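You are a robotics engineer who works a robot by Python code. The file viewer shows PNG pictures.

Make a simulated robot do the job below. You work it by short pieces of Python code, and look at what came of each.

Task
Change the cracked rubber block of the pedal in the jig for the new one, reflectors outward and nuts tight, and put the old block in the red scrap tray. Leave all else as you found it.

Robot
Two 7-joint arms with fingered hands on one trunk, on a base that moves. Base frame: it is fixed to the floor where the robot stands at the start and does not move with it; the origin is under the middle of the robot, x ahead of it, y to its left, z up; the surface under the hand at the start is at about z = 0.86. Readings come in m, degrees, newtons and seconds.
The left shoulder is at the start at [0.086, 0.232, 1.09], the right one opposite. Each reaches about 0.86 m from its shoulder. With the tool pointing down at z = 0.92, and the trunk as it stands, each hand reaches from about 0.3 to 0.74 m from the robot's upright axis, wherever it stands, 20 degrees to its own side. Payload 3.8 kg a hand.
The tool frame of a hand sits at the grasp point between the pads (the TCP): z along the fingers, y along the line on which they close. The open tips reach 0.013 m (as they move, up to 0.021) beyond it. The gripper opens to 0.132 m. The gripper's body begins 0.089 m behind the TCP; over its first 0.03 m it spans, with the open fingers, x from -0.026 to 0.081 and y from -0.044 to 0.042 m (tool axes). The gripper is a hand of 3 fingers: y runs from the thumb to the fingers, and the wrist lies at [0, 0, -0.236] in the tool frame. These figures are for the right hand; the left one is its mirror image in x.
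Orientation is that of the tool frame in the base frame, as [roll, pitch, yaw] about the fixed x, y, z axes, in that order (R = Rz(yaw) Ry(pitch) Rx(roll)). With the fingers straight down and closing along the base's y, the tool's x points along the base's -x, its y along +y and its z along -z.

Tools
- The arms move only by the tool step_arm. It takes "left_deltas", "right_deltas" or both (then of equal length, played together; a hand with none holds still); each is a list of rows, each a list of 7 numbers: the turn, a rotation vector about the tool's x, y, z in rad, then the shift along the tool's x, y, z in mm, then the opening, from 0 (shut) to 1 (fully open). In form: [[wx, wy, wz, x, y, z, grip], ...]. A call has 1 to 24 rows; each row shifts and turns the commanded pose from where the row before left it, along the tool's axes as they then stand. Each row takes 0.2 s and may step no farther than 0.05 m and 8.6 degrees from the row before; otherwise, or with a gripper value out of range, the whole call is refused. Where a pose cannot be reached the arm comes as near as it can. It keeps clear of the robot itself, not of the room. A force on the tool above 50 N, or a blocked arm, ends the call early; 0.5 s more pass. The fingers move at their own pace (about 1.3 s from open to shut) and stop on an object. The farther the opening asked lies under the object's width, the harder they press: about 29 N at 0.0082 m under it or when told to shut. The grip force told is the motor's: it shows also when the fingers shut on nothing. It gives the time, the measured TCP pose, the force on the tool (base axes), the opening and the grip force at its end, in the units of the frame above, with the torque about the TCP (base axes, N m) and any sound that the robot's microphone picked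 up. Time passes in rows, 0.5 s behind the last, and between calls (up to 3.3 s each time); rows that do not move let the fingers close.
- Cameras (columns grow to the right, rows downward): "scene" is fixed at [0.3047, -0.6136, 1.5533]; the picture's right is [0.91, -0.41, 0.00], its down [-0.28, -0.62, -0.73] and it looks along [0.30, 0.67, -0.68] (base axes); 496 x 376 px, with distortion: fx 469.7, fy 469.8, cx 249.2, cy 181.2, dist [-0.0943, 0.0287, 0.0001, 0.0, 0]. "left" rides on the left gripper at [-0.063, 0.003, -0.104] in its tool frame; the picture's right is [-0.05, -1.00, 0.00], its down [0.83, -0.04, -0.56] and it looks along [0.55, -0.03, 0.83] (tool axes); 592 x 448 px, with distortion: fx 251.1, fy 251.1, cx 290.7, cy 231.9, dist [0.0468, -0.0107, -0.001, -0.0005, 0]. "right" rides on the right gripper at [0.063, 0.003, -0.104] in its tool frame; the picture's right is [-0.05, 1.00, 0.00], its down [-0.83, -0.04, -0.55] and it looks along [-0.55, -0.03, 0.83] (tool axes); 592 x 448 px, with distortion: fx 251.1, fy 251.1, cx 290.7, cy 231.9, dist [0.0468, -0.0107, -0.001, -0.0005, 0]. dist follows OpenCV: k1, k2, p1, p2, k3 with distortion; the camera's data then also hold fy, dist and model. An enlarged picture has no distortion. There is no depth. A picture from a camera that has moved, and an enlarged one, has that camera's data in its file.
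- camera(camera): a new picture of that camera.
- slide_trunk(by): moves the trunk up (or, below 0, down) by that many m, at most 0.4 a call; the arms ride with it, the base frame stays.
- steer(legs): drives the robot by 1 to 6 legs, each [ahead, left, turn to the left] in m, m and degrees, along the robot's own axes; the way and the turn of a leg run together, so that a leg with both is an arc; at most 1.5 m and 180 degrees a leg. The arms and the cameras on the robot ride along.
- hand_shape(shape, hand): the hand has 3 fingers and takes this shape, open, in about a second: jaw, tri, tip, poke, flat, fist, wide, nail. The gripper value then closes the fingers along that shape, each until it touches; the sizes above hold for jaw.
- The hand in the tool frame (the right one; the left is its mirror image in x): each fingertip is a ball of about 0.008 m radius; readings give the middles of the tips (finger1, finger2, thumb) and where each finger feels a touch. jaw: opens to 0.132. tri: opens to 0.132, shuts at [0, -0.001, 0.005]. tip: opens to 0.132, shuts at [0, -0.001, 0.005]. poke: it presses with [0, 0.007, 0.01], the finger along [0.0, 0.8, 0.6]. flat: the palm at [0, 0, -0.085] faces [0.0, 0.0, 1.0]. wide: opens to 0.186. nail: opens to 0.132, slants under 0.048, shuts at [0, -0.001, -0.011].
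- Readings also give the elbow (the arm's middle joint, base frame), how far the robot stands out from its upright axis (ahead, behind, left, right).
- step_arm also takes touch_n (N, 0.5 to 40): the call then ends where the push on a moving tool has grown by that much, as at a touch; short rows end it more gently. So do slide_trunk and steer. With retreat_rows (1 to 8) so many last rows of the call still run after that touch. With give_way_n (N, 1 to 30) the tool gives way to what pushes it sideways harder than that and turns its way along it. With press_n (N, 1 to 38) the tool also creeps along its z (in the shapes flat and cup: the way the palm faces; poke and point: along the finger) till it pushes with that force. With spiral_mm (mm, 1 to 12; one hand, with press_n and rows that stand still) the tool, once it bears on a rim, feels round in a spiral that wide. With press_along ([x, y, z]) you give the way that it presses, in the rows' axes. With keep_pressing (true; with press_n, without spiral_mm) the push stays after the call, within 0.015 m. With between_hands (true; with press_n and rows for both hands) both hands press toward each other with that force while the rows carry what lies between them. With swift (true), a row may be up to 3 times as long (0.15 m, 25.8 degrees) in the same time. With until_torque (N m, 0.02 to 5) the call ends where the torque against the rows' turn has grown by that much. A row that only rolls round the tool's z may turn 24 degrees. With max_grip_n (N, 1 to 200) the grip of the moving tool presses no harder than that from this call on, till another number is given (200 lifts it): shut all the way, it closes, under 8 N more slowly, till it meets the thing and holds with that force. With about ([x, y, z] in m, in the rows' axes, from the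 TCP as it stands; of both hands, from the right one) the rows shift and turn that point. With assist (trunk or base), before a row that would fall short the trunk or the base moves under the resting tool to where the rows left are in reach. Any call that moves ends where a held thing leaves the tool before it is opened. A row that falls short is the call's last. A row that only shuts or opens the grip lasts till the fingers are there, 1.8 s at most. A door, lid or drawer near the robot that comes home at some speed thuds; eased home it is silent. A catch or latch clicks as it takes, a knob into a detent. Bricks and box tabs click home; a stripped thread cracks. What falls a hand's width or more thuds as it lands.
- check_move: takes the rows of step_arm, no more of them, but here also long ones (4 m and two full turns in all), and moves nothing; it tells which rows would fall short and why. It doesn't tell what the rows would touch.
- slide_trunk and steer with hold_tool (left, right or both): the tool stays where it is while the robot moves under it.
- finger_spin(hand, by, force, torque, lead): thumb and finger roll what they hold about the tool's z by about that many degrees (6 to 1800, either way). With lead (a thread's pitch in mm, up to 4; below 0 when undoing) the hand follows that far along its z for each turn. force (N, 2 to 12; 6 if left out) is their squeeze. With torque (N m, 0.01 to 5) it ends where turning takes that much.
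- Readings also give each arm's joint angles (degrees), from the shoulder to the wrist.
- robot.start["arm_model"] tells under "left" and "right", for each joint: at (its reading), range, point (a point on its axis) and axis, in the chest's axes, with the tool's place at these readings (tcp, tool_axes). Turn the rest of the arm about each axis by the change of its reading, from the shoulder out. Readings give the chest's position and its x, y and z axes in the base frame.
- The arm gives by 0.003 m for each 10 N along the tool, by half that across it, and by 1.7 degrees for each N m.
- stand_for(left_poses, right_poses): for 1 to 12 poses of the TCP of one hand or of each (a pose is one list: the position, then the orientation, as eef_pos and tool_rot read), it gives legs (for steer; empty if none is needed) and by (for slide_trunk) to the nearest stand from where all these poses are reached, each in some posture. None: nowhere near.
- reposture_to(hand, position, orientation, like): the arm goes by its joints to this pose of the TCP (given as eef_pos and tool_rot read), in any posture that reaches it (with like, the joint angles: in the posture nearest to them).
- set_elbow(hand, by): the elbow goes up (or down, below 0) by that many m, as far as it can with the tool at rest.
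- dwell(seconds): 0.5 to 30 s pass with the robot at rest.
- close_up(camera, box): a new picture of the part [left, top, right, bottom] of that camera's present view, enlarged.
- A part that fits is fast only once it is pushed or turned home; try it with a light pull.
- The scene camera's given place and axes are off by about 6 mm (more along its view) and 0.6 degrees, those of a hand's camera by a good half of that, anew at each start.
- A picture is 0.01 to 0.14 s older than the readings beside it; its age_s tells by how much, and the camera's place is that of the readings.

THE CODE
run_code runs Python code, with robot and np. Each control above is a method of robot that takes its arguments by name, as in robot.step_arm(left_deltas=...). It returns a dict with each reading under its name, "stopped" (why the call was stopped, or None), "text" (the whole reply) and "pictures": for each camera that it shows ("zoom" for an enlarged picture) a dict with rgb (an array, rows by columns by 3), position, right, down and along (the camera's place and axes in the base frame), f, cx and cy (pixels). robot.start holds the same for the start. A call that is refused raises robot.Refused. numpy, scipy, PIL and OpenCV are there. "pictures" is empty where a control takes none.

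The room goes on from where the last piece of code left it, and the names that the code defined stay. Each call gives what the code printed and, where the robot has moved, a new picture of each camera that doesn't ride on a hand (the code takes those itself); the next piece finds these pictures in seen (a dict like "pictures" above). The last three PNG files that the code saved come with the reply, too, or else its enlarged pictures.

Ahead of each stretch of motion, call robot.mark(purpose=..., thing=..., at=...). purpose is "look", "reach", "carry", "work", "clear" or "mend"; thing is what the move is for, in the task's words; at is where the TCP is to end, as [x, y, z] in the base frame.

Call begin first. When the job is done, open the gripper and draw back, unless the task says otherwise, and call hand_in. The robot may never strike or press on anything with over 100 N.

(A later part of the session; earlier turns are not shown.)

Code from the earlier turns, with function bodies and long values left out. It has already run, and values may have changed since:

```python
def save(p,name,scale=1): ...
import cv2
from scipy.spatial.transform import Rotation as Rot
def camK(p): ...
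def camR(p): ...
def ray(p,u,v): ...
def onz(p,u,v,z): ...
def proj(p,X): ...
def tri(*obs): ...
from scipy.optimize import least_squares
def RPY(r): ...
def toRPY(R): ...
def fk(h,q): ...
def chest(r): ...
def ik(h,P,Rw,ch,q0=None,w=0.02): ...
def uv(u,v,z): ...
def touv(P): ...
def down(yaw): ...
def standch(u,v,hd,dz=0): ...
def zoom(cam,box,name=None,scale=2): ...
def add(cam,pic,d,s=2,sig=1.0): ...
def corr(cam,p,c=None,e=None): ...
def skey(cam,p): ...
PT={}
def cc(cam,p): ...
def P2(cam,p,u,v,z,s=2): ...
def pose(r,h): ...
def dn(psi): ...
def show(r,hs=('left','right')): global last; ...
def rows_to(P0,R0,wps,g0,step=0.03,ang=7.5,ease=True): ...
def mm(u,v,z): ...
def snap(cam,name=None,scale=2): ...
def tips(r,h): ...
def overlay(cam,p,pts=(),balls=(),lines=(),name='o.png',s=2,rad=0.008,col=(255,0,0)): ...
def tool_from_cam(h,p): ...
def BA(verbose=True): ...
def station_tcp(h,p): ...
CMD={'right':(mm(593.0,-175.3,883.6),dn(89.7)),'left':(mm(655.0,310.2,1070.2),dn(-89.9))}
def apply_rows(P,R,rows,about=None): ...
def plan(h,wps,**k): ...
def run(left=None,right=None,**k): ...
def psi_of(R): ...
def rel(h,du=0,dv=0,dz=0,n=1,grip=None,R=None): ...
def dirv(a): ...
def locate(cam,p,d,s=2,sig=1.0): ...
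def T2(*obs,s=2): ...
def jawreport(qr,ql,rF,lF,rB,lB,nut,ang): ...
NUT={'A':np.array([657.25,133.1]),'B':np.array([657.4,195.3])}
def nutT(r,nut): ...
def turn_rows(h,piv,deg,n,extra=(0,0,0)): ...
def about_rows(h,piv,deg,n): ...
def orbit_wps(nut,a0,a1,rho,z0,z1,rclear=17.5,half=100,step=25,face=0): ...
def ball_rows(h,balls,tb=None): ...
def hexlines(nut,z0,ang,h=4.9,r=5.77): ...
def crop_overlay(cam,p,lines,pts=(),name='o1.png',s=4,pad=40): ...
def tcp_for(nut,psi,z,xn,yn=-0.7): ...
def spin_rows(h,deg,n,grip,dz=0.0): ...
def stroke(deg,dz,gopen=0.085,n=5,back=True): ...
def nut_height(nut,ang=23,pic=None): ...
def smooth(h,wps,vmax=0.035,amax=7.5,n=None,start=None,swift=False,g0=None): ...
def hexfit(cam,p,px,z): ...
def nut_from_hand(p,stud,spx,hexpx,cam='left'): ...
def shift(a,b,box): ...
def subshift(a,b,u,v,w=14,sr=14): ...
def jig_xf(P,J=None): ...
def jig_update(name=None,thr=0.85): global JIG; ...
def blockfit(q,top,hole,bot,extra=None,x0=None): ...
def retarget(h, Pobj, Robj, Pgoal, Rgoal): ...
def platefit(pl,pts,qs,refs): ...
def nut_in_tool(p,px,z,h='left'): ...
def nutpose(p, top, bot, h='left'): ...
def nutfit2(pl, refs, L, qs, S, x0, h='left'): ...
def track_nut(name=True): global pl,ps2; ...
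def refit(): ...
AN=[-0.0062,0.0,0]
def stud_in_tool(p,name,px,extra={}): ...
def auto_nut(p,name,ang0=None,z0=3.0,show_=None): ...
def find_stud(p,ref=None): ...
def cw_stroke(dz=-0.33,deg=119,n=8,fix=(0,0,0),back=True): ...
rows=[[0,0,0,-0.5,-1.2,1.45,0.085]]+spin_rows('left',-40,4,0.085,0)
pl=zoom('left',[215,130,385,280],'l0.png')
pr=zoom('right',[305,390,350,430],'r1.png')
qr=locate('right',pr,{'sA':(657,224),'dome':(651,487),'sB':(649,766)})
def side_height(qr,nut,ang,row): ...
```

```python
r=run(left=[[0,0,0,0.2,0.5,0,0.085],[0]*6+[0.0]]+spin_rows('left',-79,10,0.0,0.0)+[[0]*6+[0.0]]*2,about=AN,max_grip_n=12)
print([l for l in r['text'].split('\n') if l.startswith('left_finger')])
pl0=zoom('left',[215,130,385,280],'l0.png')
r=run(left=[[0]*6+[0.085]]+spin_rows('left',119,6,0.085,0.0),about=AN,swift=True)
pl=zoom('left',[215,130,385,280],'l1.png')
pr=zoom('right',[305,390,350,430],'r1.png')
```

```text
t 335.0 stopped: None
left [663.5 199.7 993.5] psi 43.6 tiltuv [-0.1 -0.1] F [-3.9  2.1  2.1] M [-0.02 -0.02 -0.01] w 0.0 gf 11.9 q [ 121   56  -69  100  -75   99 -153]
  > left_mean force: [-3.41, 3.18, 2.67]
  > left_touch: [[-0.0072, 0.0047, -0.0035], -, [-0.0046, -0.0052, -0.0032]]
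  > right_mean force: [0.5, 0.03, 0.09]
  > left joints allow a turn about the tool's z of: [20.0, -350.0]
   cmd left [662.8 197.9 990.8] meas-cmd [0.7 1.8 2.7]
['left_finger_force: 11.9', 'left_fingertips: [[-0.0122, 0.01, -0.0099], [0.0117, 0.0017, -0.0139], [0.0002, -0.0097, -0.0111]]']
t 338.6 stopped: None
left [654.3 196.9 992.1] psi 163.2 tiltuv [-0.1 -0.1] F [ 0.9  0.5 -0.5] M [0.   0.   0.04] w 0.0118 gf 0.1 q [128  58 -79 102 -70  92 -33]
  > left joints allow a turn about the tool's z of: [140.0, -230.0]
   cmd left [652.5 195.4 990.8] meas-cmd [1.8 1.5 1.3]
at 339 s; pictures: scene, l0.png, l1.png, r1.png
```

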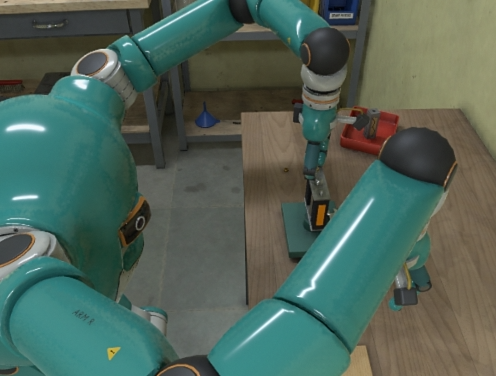

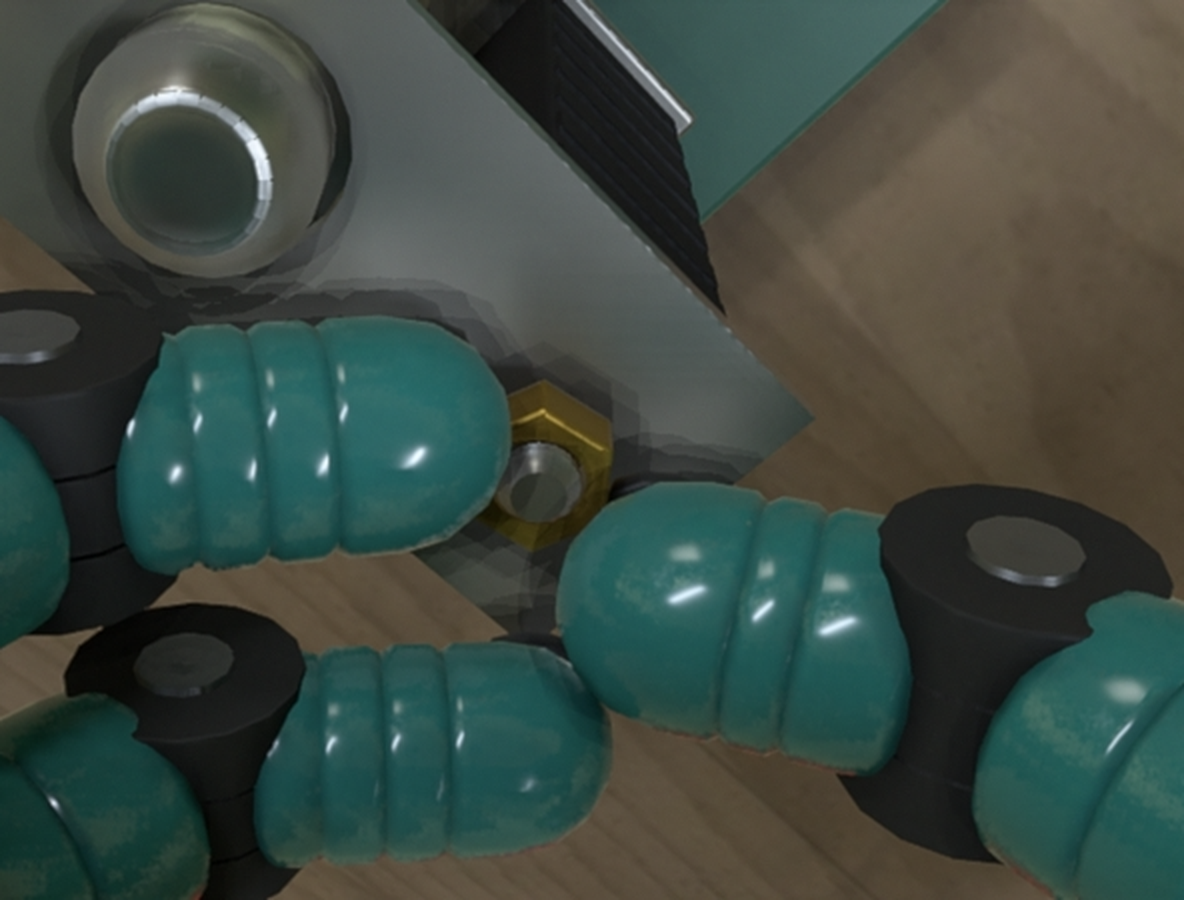

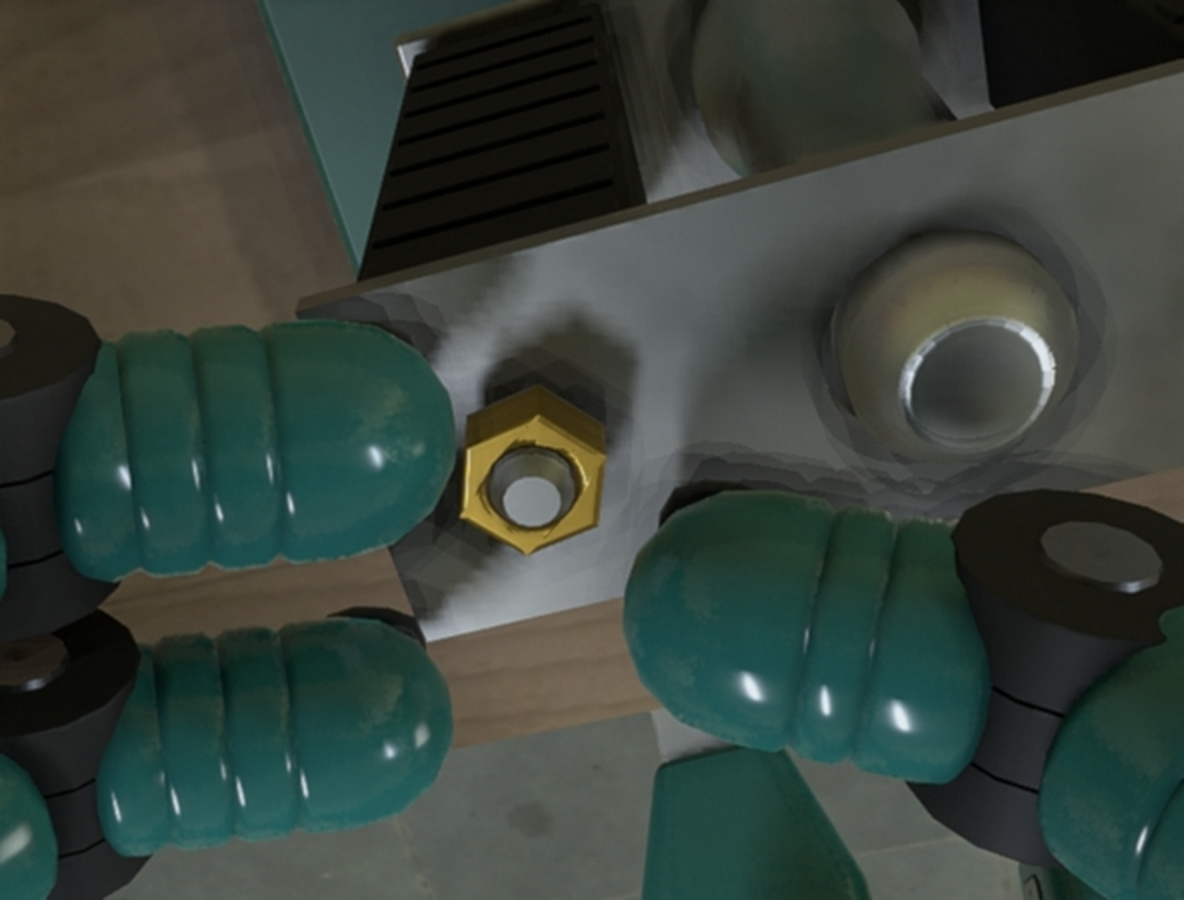

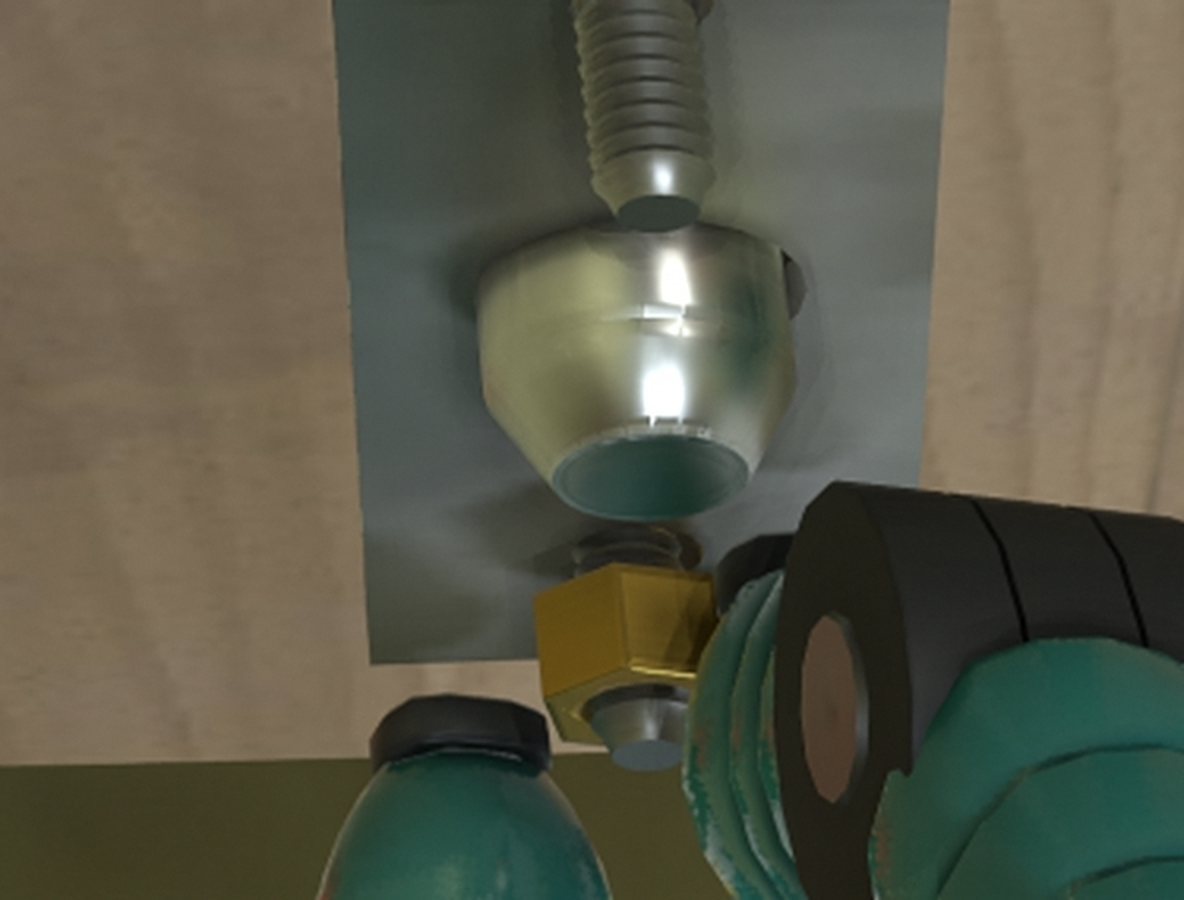

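```python
BOX=[215,130,385,280]
def brass_fit(p,name,z0,ang0):
    im=p['rgb'].astype(float);m=((im[...,0]-im[...,2])/(im[...,0]+im[...,2]+8))
    mask=cv2.morphologyEx((m>0.30).astype(np.uint8),cv2.MORPH_CLOSE,np.ones((3,3),np.uint8))
    n,lab,st,cen=cv2.connectedComponentsWithStats(mask);q=cc('left',p);c0=proj(q,[PT[name]])[0]
    k=min(range(1,n),key=lambda i:np.linalg.norm(cen[i]-c0)+(1e3 if st[i,4]<600 else 0))
    ys,xs=np.nonzero(lab==k);X=np.c_[xs,ys]
    D=np.array([dirv(a) for a in range(0,360,6)]);sup=(X@D.T).max(0)+0.3;c=touv(PT[name])[:2]*1000
    def f(x):
        pr=proj(q,[mm(*(c+x[3]*dirv(x[1]+60*j)),990.6+x[0]+h_) for j in range(6) for h_ in (0.2,4.7)])
        return (pr@D.T).max(0)+D[:,0]*x[2]-sup
    s=min((least_squares(f,[z0,ang0+a,0,5.7],loss='soft_l1') for a in (-20,0,20)),key=lambda s:s.cost)
    return s.x[0],s.x[1]%60,np.abs(s.fun).max()
def look_nut(name,ref,z0,fn=None):
    p=zoom('left',BOX,fn)
    d1,m1=subshift(ref[0],p,*ref[1],w=15,sr=30);d2,m2=subshift(ref[0],p,*ref[2],w=42,sr=30)
    t=stud_in_tool(p,name,np.array(ref[1])+d1,{'dome':np.array(ref[2])+d2})
    hz,ang,res=brass_fit(p,name,z0,40)
    print('  match',round(m1,2),round(m2,2),'nut height',round(hz,2),'angle',round(ang,1),'res',round(res,1))
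    return t,hz,ang,min(m1,m2),p
REFB=(pl,(532,501),(977,382))
t,hz,ang,mx,p=look_nut('sB',REFB,2.6)
def arc(nut,ps0,ps1,z0,z1,o0,o1,n,grip,start):
    w=[]
    for k in range(1,n+1):
        s=k/n;ps=ps0+(ps1-ps0)*s;o=np.array(o0)*(1-s)+np.array(o1)*s
        w.append((tcp_for(nut,ps,z0+(z1-z0)*s,-6.0,0.5)+mm(*o,0)-mm(0,0,0),dn(ps)))
    rows=[];Pc,Rc=start
    for P_,R_ in w:
        rows.append([float(x) for x in np.r_[Rot.from_matrix(Rc.T@R_).as_rotvec(),Rc.T@(P_-Pc)*1000,grip]]);Pc,Rc=P_,R_
    return rows,(Pc,Rc)
o_now=(touv(CMD['left'][0]-tcp_for(NUT['B'],psi_of(CMD['left'][1]),0,-6.0,0.5))*1000);print(o_now,psi_of(CMD['left'][1]))
print('end offset last stroke',(np.array([662.8,197.9])-touv(tcp_for(NUT['B'],44,0,-6.0,0.5))[:2]*1000))
```

```text
locate left 1.86 [-1.06  0.19  0.61]
true tcp [652.75 195.92 992.06] 163.0 stud top in tool [-5.37  1.03 -8.  ]
  match 1.0 1.0 nut height 3.16 angle 40.7 res 1.7
[  0.2134  -1.1857 990.76  ] 163.00000000000006
end offset last stroke [ 0.7039 -1.9724]
at 339 s; pictures: 476_zoom.png
```

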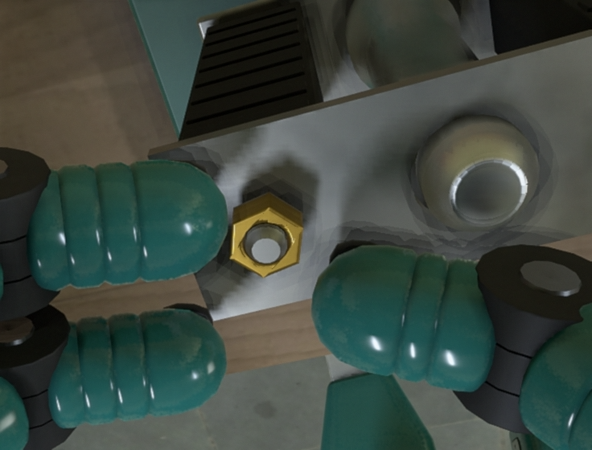

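```python
O0=np.array([0.0,-0.7]);O1=np.array([0.15,-1.45]);ZC=990.6;UND=2.6
def screw(nut,name,ref,ps_hi,ps_lo,nstrokes,zmin=988.6,grip_n=12):
    global O0,O1,ZC,UND,pl
    for i in range(nstrokes):
        z1=max(zmin,ZC-0.33)
        r0,st=arc(nut,ps_hi,ps_hi,ZC,ZC,O0,O0,1,0.0,CMD['left'])
        n=int(np.ceil((ps_hi-ps_lo)/8.4))
        r1,st=arc(nut,ps_hi,ps_lo,ZC,z1,O0,O1,n,0.0,st)
        r=run(left=r0+[[0]*6+[0.0]]+r1,max_grip_n=grip_n)
        F=touv(np.array(r['left_ft_force']));tch=[l for l in r['text'].split('\n') if l.startswith('left_touch')]
        if r['stopped']: return
        O1=O1+np.clip(F[:2]*0.1,-0.4,0.4)*(np.linalg.norm(F[:2])>1.5)
        r2,st=arc(nut,ps_lo,ps_hi,z1,z1,O1,O0,6,0.085,CMD['left'])
        r=run(left=[[0]*6+[0.085]]+r2,swift=True);ZC=z1;UND-=0.33
        t,hz,ang,mx,pl=look_nut(name,ref,UND+0.5,'l%d.png'%(i%3))
        e=np.array([t[0]+5.7,(t[1]-0.6)*0.6,0]);R=dn(ps_hi)
        O0=O0+touv(R@e)[:2]*0.7*(np.linalg.norm(e)>0.4)
        zt=1000.1+t[2];want=max(989.9,990.6+UND-1.2)
        ZC+=np.clip((want-zt)*0.5,-0.6,0.6)*(abs(want-zt)>0.5)
        da=(ang-ps_hi+30)%60-30;print('  da',round(da,1),'true z',round(zt,1),'want',round(want,1),'O0',O0.round(2),'O1',O1.round(2),'ZC',round(ZC,2))
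        if abs(da)>9 or mx<0.6 or np.abs(e).max()>1.3: print('check');return
screw(NUT['B'],'sB',REFB,163,44,3)
pr=zoom('right',[305,390,350,430],'r1.png')
```

```text
t 343.0 stopped: None
left [662.8 199.6 993.4] psi 43.4 tiltuv [-0.4 -0.1] F [-3.5  0.1  2.5] M [0.01 0.01 0.  ] w 0.0 gf 11.9 q [ 118   55  -68  100  -76   99 -153]
  > left_touch: [[-0.0056, 0.0066, -0.0027], -, [-0.0049, -0.0038, -0.0029]]
  > left joints allow a turn about the tool's z of: [20.0, -350.0]
   cmd left [662.2 198.4 990.3] meas-cmd [0.6 1.1 3.1]
t 346.5 stopped: None
left [651.7 198.2 990.4] psi 163.0 tiltuv [-0.  -0.1] F [ 0.  -0.5 -0.8] M [ 0.01  0.01 -0.01] w 0.0116 gf 0.2 q [124  57 -75 102 -73  93 -33]
  > left joints allow a turn about the tool's z of: [140.0, -230.0]
   cmd left [652.2 195.9 990.3] meas-cmd [-0.5  2.2  0.1]
  locate left 2.14 [-1.79 -0.88 -0.54]
true tcp [651.56 197.14 991.09] 163.1 stud top in tool [-6.85  0.2  -8.98]
  match 0.96 0.86 nut height 2.98 angle 40.2 res 1.6
  da -2.8 true z 991.1 want 991.7 O0 [ 0.72 -1.1 ] O1 [-0.2  -1.44] ZC 990.54
t 350.6 stopped: None
left [662.1 199.6 992.6] psi 43.9 tiltuv [-0.4  0.1] F [-2.  -1.5  0.2] M [-0.03 -0.    0.04] w 0.0 gf 12.5 q [ 119   55  -68  100  -76   99 -152]
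  > left_touch: [[-0.007, 0.0066, -0.003], -, [-0.0058, -0.0044, -0.0031]]
  > left joints allow a turn about the tool's z of: [20.0, -350.0]
   cmd left [661.9 198.4 990.2] meas-cmd [0.2 1.1 2.4]
t 353.3 stopped: None
left [653.9 197.6 993.5] psi 163.0 tiltuv [-0.2 -0. ] F [0.6 0.  0.9] M [ 0.    0.   -0.02] w 0.0115 gf 0.1 q [122  56 -74 102 -73  95 -33]
  > left joints allow a turn about the tool's z of: [140.0, -230.0]
   cmd left [653.  195.5 990.2] meas-cmd [1.  2.  3.3]
  locate left 1.4 [-0.35  0.23  0.18]
true tcp [653.51 197.11 992.44] 163.0 stud top in tool [-4.96 -0.33 -7.63]
  match 0.77 0.98 nut height 2.59 angle 41.2 res 1.7
  da -1.8 true z 992.5 want 991.3 O0 [ 0.11 -1.32] O1 [-0.4  -1.58] ZC 989.65
t 357.4 stopped: None
left [662.3 200.3 992.7] psi 43.8 tiltuv [-0.1 -0.2] F [ 1.1 -1.2  3.3] M [-0.03 -0.01  0.04] w 0.0 gf 12.2 q [ 118   55  -67  100  -76   99 -152]
  > left_touch: [[-0.0068, 0.0058, -0.0023], -, [-0.0042, -0.0024, -0.0056]]
  > left joints allow a turn about the tool's z of: [20.0, -350.0]
   cmd left [661.7 198.3 989.3] meas-cmd [0.6 2.  3.4]
t 360.1 stopped: None
left [652.4 197.9 991.1] psi 163.2 tiltuv [-0.2  0.1] F [ 0.7 -0.   0. ] M [-0.01  0.04  0.01] w 0.0114 gf 0.0 q [124  57 -76 102 -72  93 -33]
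  > left joints allow a turn about the tool's z of: [140.0, -230.0]
   cmd left [652.4 195.3 989.3] meas-cmd [0.  2.6 1.8]
  locate left 1.97 [-2.03 -0.56 -0.28]
true tcp [652.47 197.03 990.6 ] 163.1 stud top in tool [-5.91  0.05 -9.49]
  match 0.81 0.9 nut height 2.26 angle 34.8 res 1.9
  da -8.2 true z 990.6 want 991.0 O0 [ 0.11 -1.32] O1 [-0.29 -1.7 ] ZC 989.32
at 360 s; pictures: scene, l1.png, l2.png, r1.png
```

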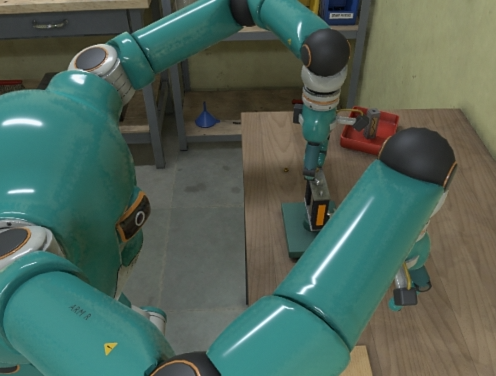

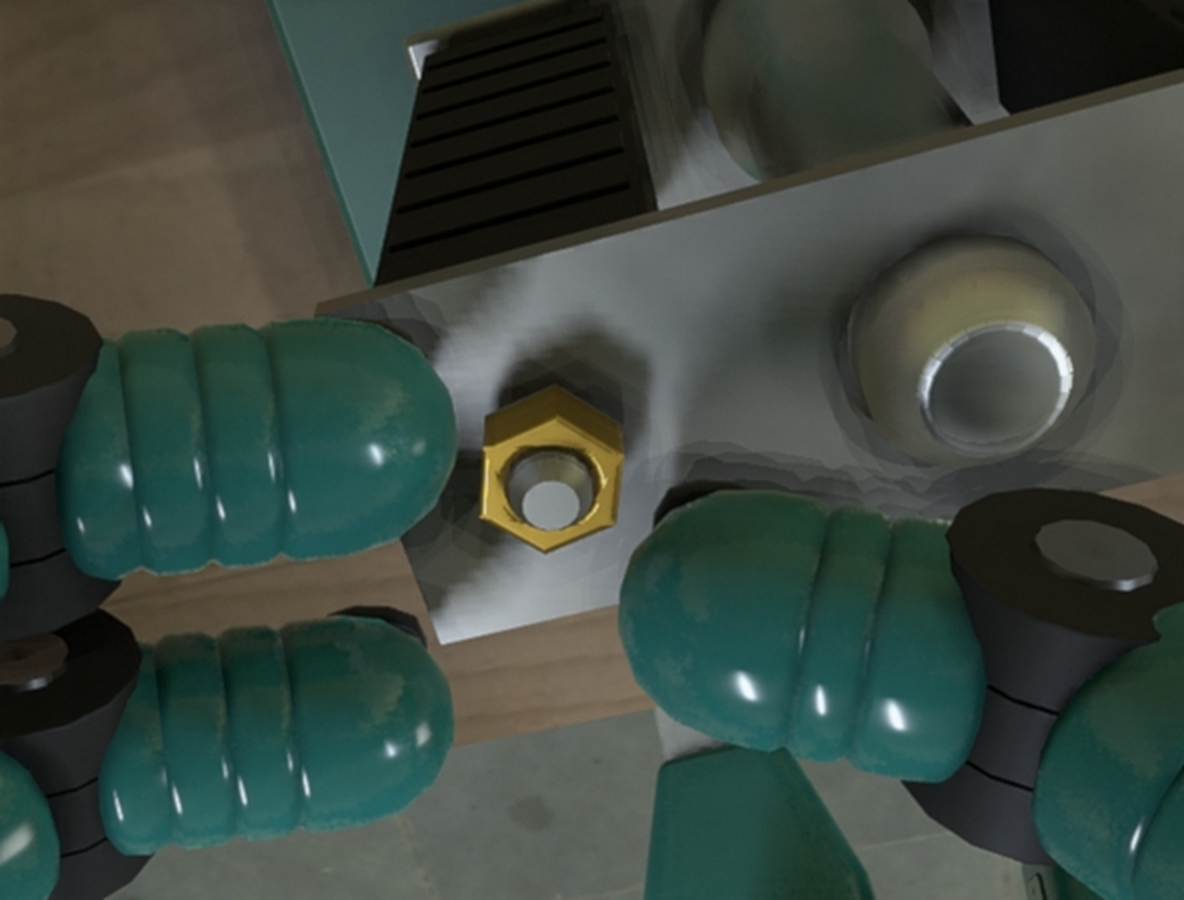

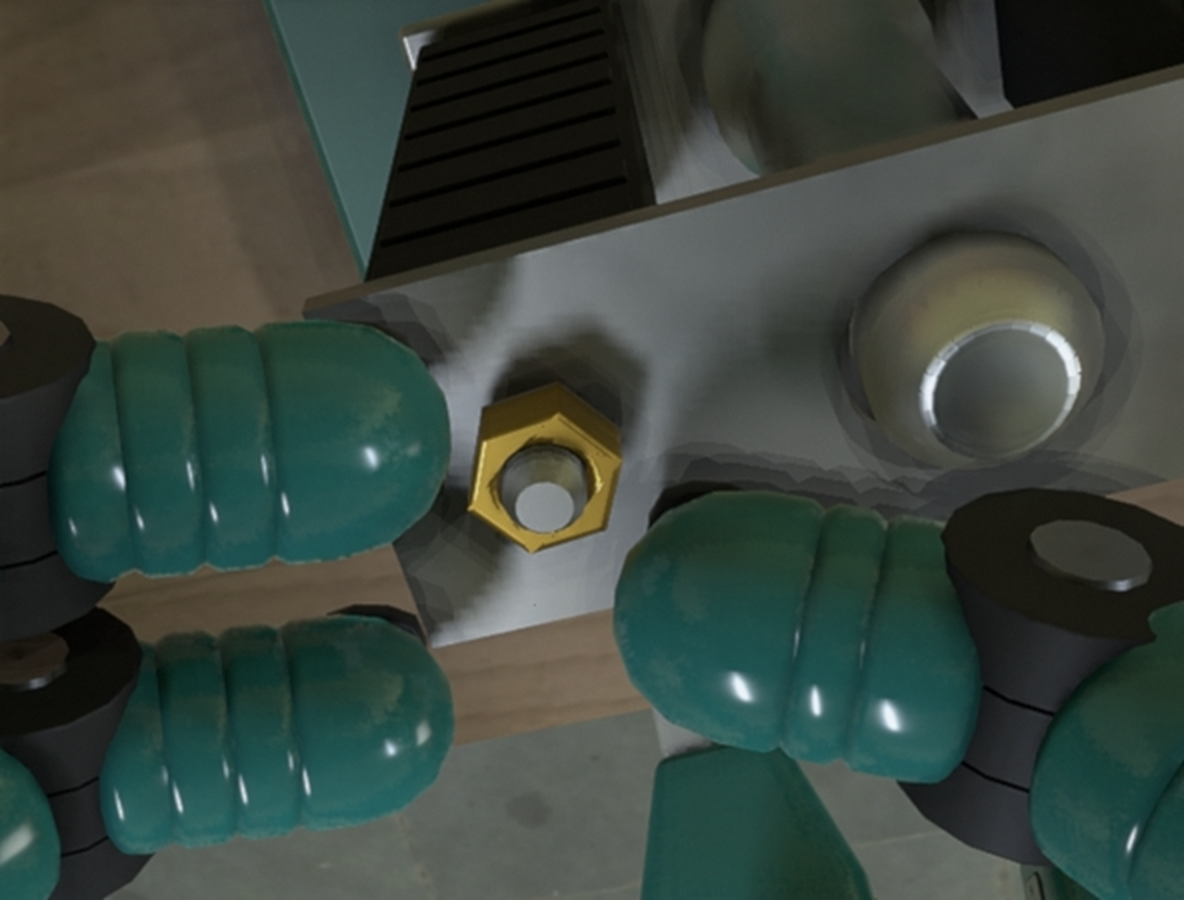

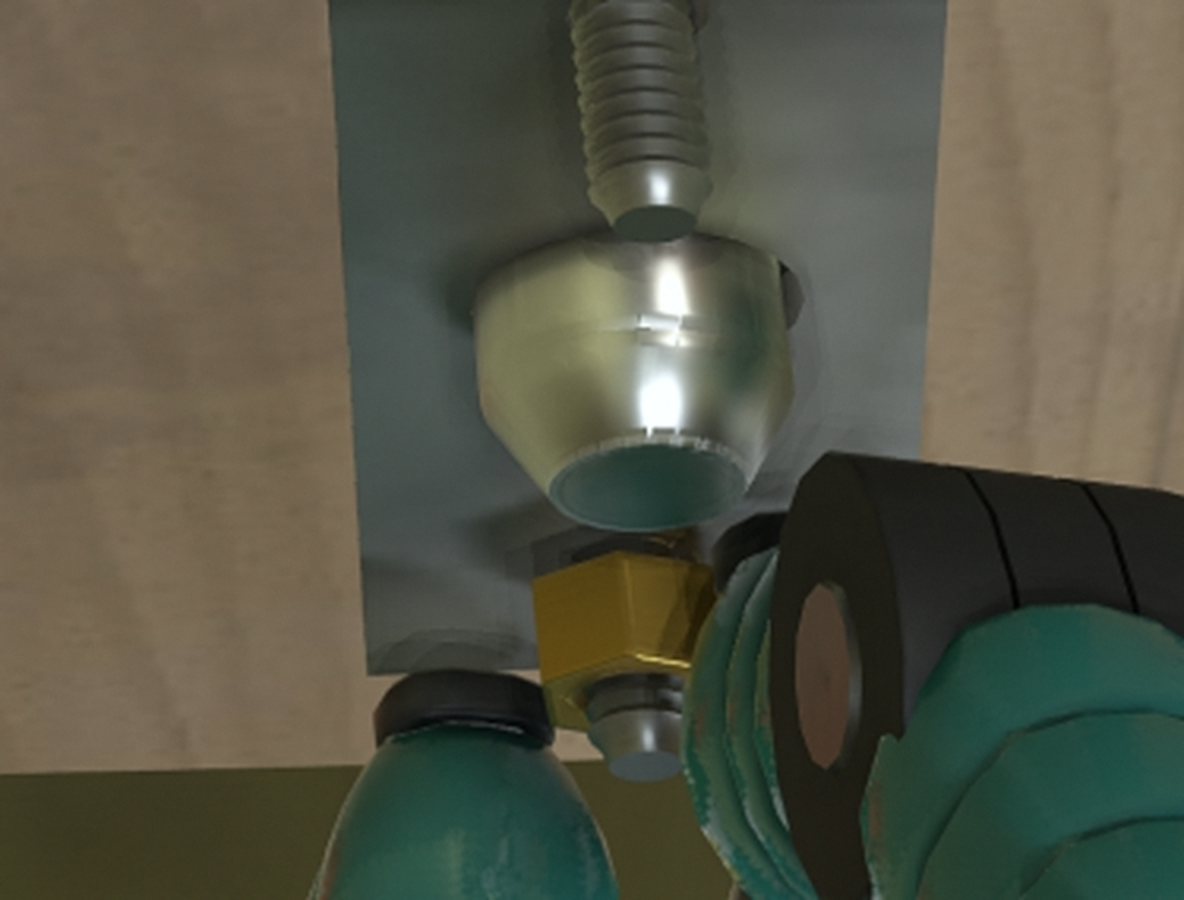

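```python
qr=locate('right',pr,{'sA':(654,222),'dome':(647,486),'sB':(644,765)})
def side_vertex(qr,nut,ang,row):
    vs=[np.array(nut)+5.7*dirv(ang+60*k) for k in range(6)];vs.sort(key=lambda v:v[1]);c=vs[0]
    zs=np.arange(989,997,0.02);rw=((proj(qr,[mm(*c,z) for z in zs])+.5)*2-.5)[:,1]
    return round(float(np.interp(row,rw,zs)-990.6),2)
print(side_vertex(qr,NUT['B'],35,550))
REFB=(pl,(543,507),(1001,390))
screw(NUT['B'],'sB',REFB,163,44,4)
pr=zoom('right',[305,390,350,430],'r1.png')
```

```text
locate right 0.59 [-1.8   0.39 -0.54]
1.63
t 364.5 stopped: None
left [663.5 199.3 992.1] psi 43.7 tiltuv [-0.2 -0.2] F [-0.3  1.6  3.2] M [-0.03  0.03  0.01] w 0.0 gf 12.4 q [ 118   55  -68  100  -77   99 -153]
  > left_touch: [[-0.0066, 0.0053, -0.0023], -, [-0.0048, -0.0054, -0.0033]]
  > left joints allow a turn about the tool's z of: [20.0, -350.0]
   cmd left [661.8 198.2 989. ] meas-cmd [1.7 1.1 3.1]
t 367.2 stopped: None
left [653.7 199.1 992.7] psi 163.1 tiltuv [0. 0.] F [ 0.5 -0.2  0.1] M [-0.   -0.02  0.01] w 0.0116 gf 0.0 q [122  56 -73 102 -74  95 -32]
  > left joints allow a turn about the tool's z of: [140.0, -230.0]
   cmd left [652.4 195.3 989. ] meas-cmd [1.4 3.8 3.7]
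  locate left 0.71 [-0.43  0.   -0.43]
true tcp [653.06 196.87 990.98] 163.3 stud top in tool [-5.37  0.01 -9.07]
  match 0.96 0.96 nut height 1.52 angle 40.4 res 1.9
  da -2.6 true z 991.0 want 990.7 O0 [-0.18 -1.48] O1 [-0.32 -1.54] ZC 988.99
t 371.6 stopped: None
left [661.5 200.  991.9] psi 43.8 tiltuv [-0.1  0. ] F [-1.3 -0.7  2.4] M [-0.01  0.02  0.  ] w 0.0 gf 12.0 q [ 118   55  -68  100  -76   99 -152]
  > left_touch: [[-0.0063, 0.0063, -0.0017], -, [-0.0048, -0.0036, -0.0038]]
  > left joints allow a turn about the tool's z of: [20.0, -350.0]
   cmd left [661.8 198.3 988.7] meas-cmd [-0.3  1.6  3.2]
t 374.3 stopped: None
left [653.4 196.6 991.5] psi 163.2 tiltuv [-0.2  0.1] F [-0.  -0.7  0.2] M [ 0.01 -0.01  0.03] w 0.0108 gf 0.1 q [126  57 -77 102 -71  93 -33]
  > left joints allow a turn about the tool's z of: [140.0, -230.0]
   cmd left [652.1 195.1 988.7] meas-cmd [1.4 1.5 2.8]
  locate left 0.62 [-0.74  0.67 -0.39]
true tcp [652.19 196.57 991.42] 163.2 stud top in tool [-6.07  0.55 -8.65]
  match 0.93 0.98 nut height 1.2 angle 41.2 res 2.1
  da -1.8 true z 991.5 want 990.4 O0 [-0.18 -1.48] O1 [-0.46 -1.61] ZC 988.11
t 378.7 stopped: None
left [662.5 200.2 991.6] psi 43.9 tiltuv [-0.1  0.3] F [-1.6  1.1  0.2] M [ 0.01 -0.03 -0.04] w 0.0001 gf 12.8 q [ 116   54  -66  100  -78  100 -152]
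  > left_touch: [[-0.0073, 0.006, -0.0024], -, [-0.0051, -0.0044, -0.0028]]
  > left joints allow a turn about the tool's z of: [20.0, -350.0]
   cmd left [661.6 198.3 988.6] meas-cmd [0.8 1.9 3. ]
t 381.4 stopped: None
left [653.3 197.4 990.9] psi 163.0 tiltuv [-0.2 -0.1] F [0.3 0.4 0.7] M [ 0.02 -0.01 -0.03] w 0.0109 gf 0.1 q [120  56 -72 102 -74  96 -32]
  > left joints allow a turn about the tool's z of: [140.0, -210.0]
   cmd left [652.1 195.1 988.6] meas-cmd [1.3 2.3 2.3]
  locate left 1.35 [-1.87 -1.14 -0.8 ]
true tcp [652.34 196.53 990.19] 163.1 stud top in tool [-5.92  0.55 -9.88]
  match 0.86 0.98 nut height 1.03 angle 40.5 res 2.1
  da -2.5 true z 990.2 want 990.0 O0 [-0.18 -1.48] O1 [-0.62 -1.5 ] ZC 988.6
t 385.4 stopped: None
left [663.  200.  990.8] psi 43.8 tiltuv [-0.1  0.2] F [-1.9 -1.3  0.3] M [-0.01 -0.03  0.03] w 0.0002 gf 12.4 q [ 116   54  -66  100  -78  100 -152]
  > left_touch: [[-0.0065, 0.0054, -0.0029], -, [-0.0052, -0.0052, -0.003]]
  > left joints allow a turn about the tool's z of: [20.0, -330.0]
   cmd left [661.5 198.4 988.6] meas-cmd [1.5 1.7 2.2]
t 388.1 stopped: None
left [654.8 195.7 990. ] psi 163.2 tiltuv [-0.2 -0.1] F [0.2 1.1 0.1] M [-0.   -0.02  0.01] w 0.011 gf 0.1 q [122  56 -74 102 -74  94 -32]
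  > left joints allow a turn about the tool's z of: [140.0, -210.0]
   cmd left [652.1 195.1 988.6] meas-cmd [2.7 0.6 1.4]
  locate left 1.6 [-0.71  0.06 -0.57]
true tcp [652.99 196.07 990.44] 163.3 stud top in tool [-5.16  0.77 -9.64]
  match 0.78 0.97 nut height 0.78 angle 41.1 res 1.9
  da -1.9 true z 990.5 want 989.9 O0 [-0.52 -1.3 ] O1 [-0.81 -1.64] ZC 988.32
at 388 s; pictures: scene, l2.png, l0.png, r1.png
```

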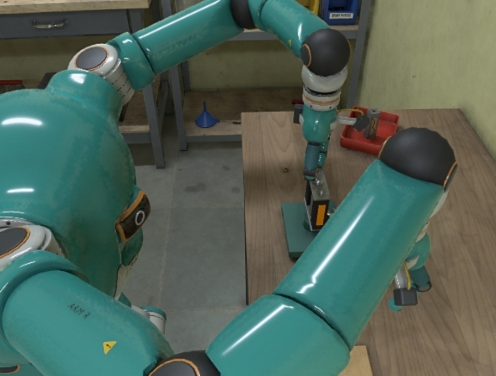

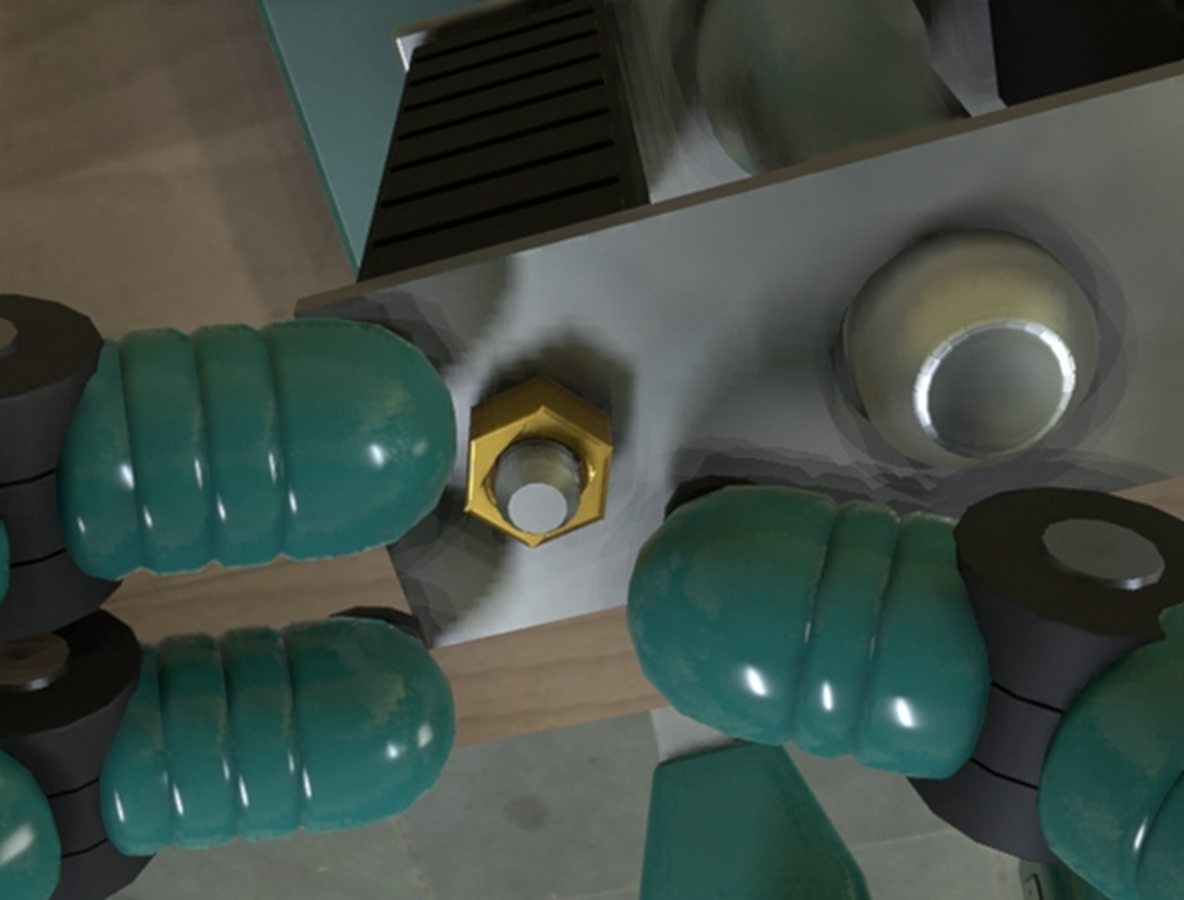

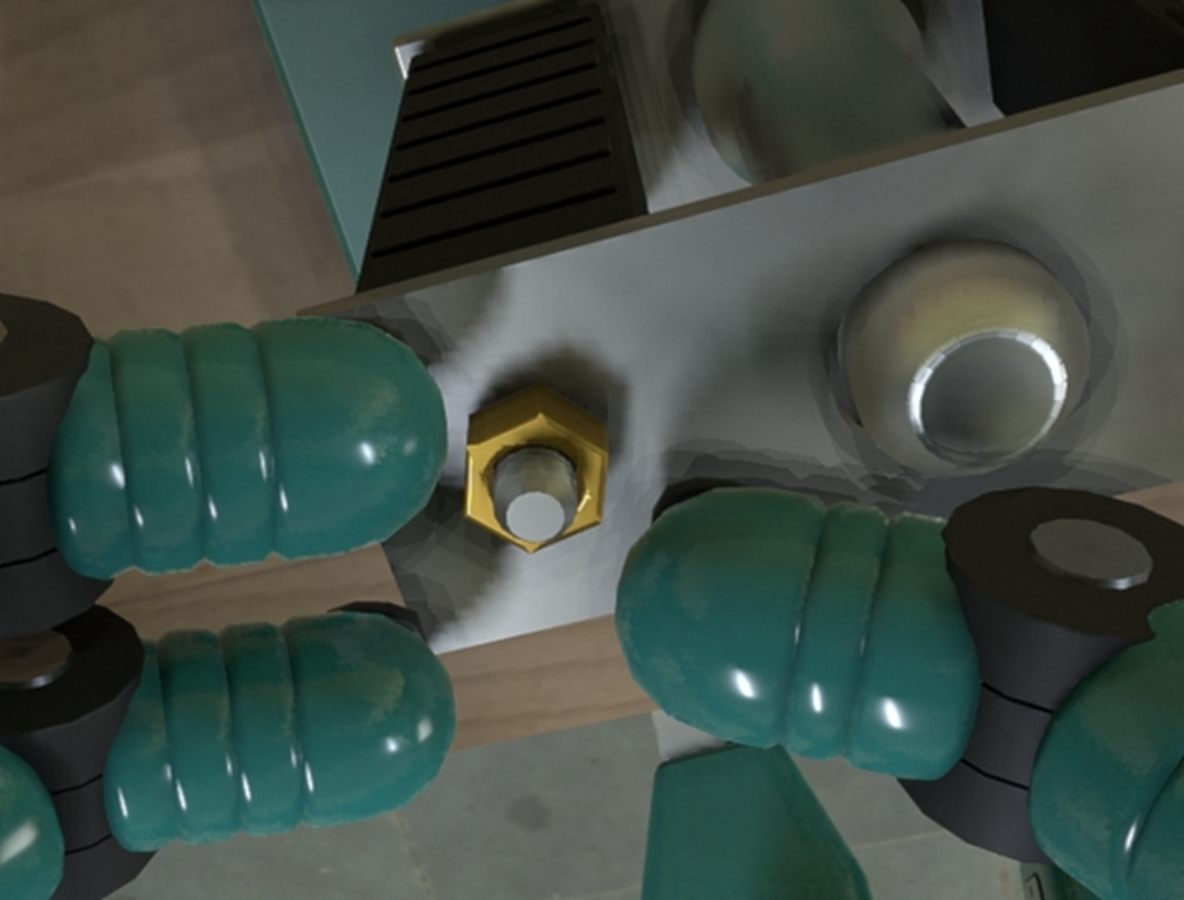

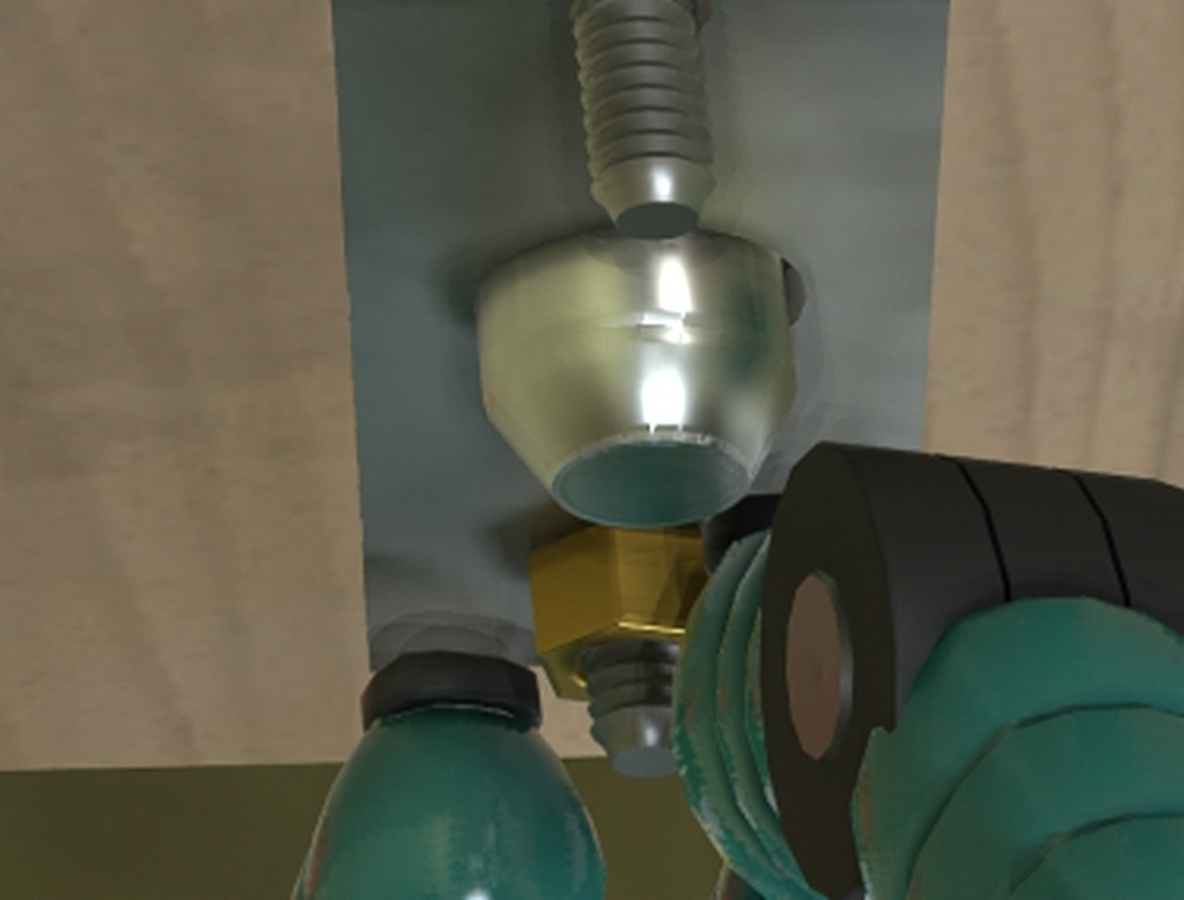

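```python
B=NUT['B']
r0,st=arc(B,163,163,988.5,988.5,O0,O0,1,0.0,CMD['left'])
r=run(left=r0+[[0]*6+[0.0]],max_grip_n=13)
r1,st=arc(B,163,44,988.5,988.5,O0,O1,20,0.0,CMD['left'])
r=run(left=r1,until_torque=0.12)
print(r['left_moment'],[l for l in r['text'].split('\n') if l.startswith('left_finger')])
pl0=zoom('left',BOX,'l0.png')
pr=zoom('right',[305,390,350,430],'r1.png')
```

```text
t 389.5 stopped: None
left [653.4 196.5 989.8] psi 163.0 tiltuv [-0.4 -0.2] F [ 0.6 -0.6  0.2] M [ 0.01 -0.06  0.01] w 0.0001 gf 13.3 q [122  56 -74 102 -74  94 -32]
  > left_touch: [[-0.0069, 0.0061, -0.0033], -, [-0.0051, -0.0034, -0.0034]]
  > left joints allow a turn about the tool's z of: [140.0, -210.0]
   cmd left [651.7 195.3 988.5] meas-cmd [1.7 1.2 1.3]
t 393.9 stopped: None
left [662.3 199.5 991.3] psi 43.9 tiltuv [-0.  0.] F [-2.   2.2  0.9] M [-0.02  0.01 -0.01] w 0.0 gf 12.7 q [ 114   54  -65  100  -79  100 -152]
  > left_touch: [[-0.0074, 0.0057, -0.0027], -, [-0.0056, -0.0043, -0.0024]]
  > left joints allow a turn about the tool's z of: [20.0, -330.0]
   cmd left [661.3 198.2 988.5] meas-cmd [1.  1.3 2.8]
[-0.01, 0.02, -0.01] ['left_finger_force: 12.7', 'left_fingertips: [[-0.0113, 0.0109, -0.009], [0.0125, 0.001, -0.0141], [-0.0003, -0.0097, -0.0105]]']
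at 394 s; pictures: scene, l0.png, r1.png
```

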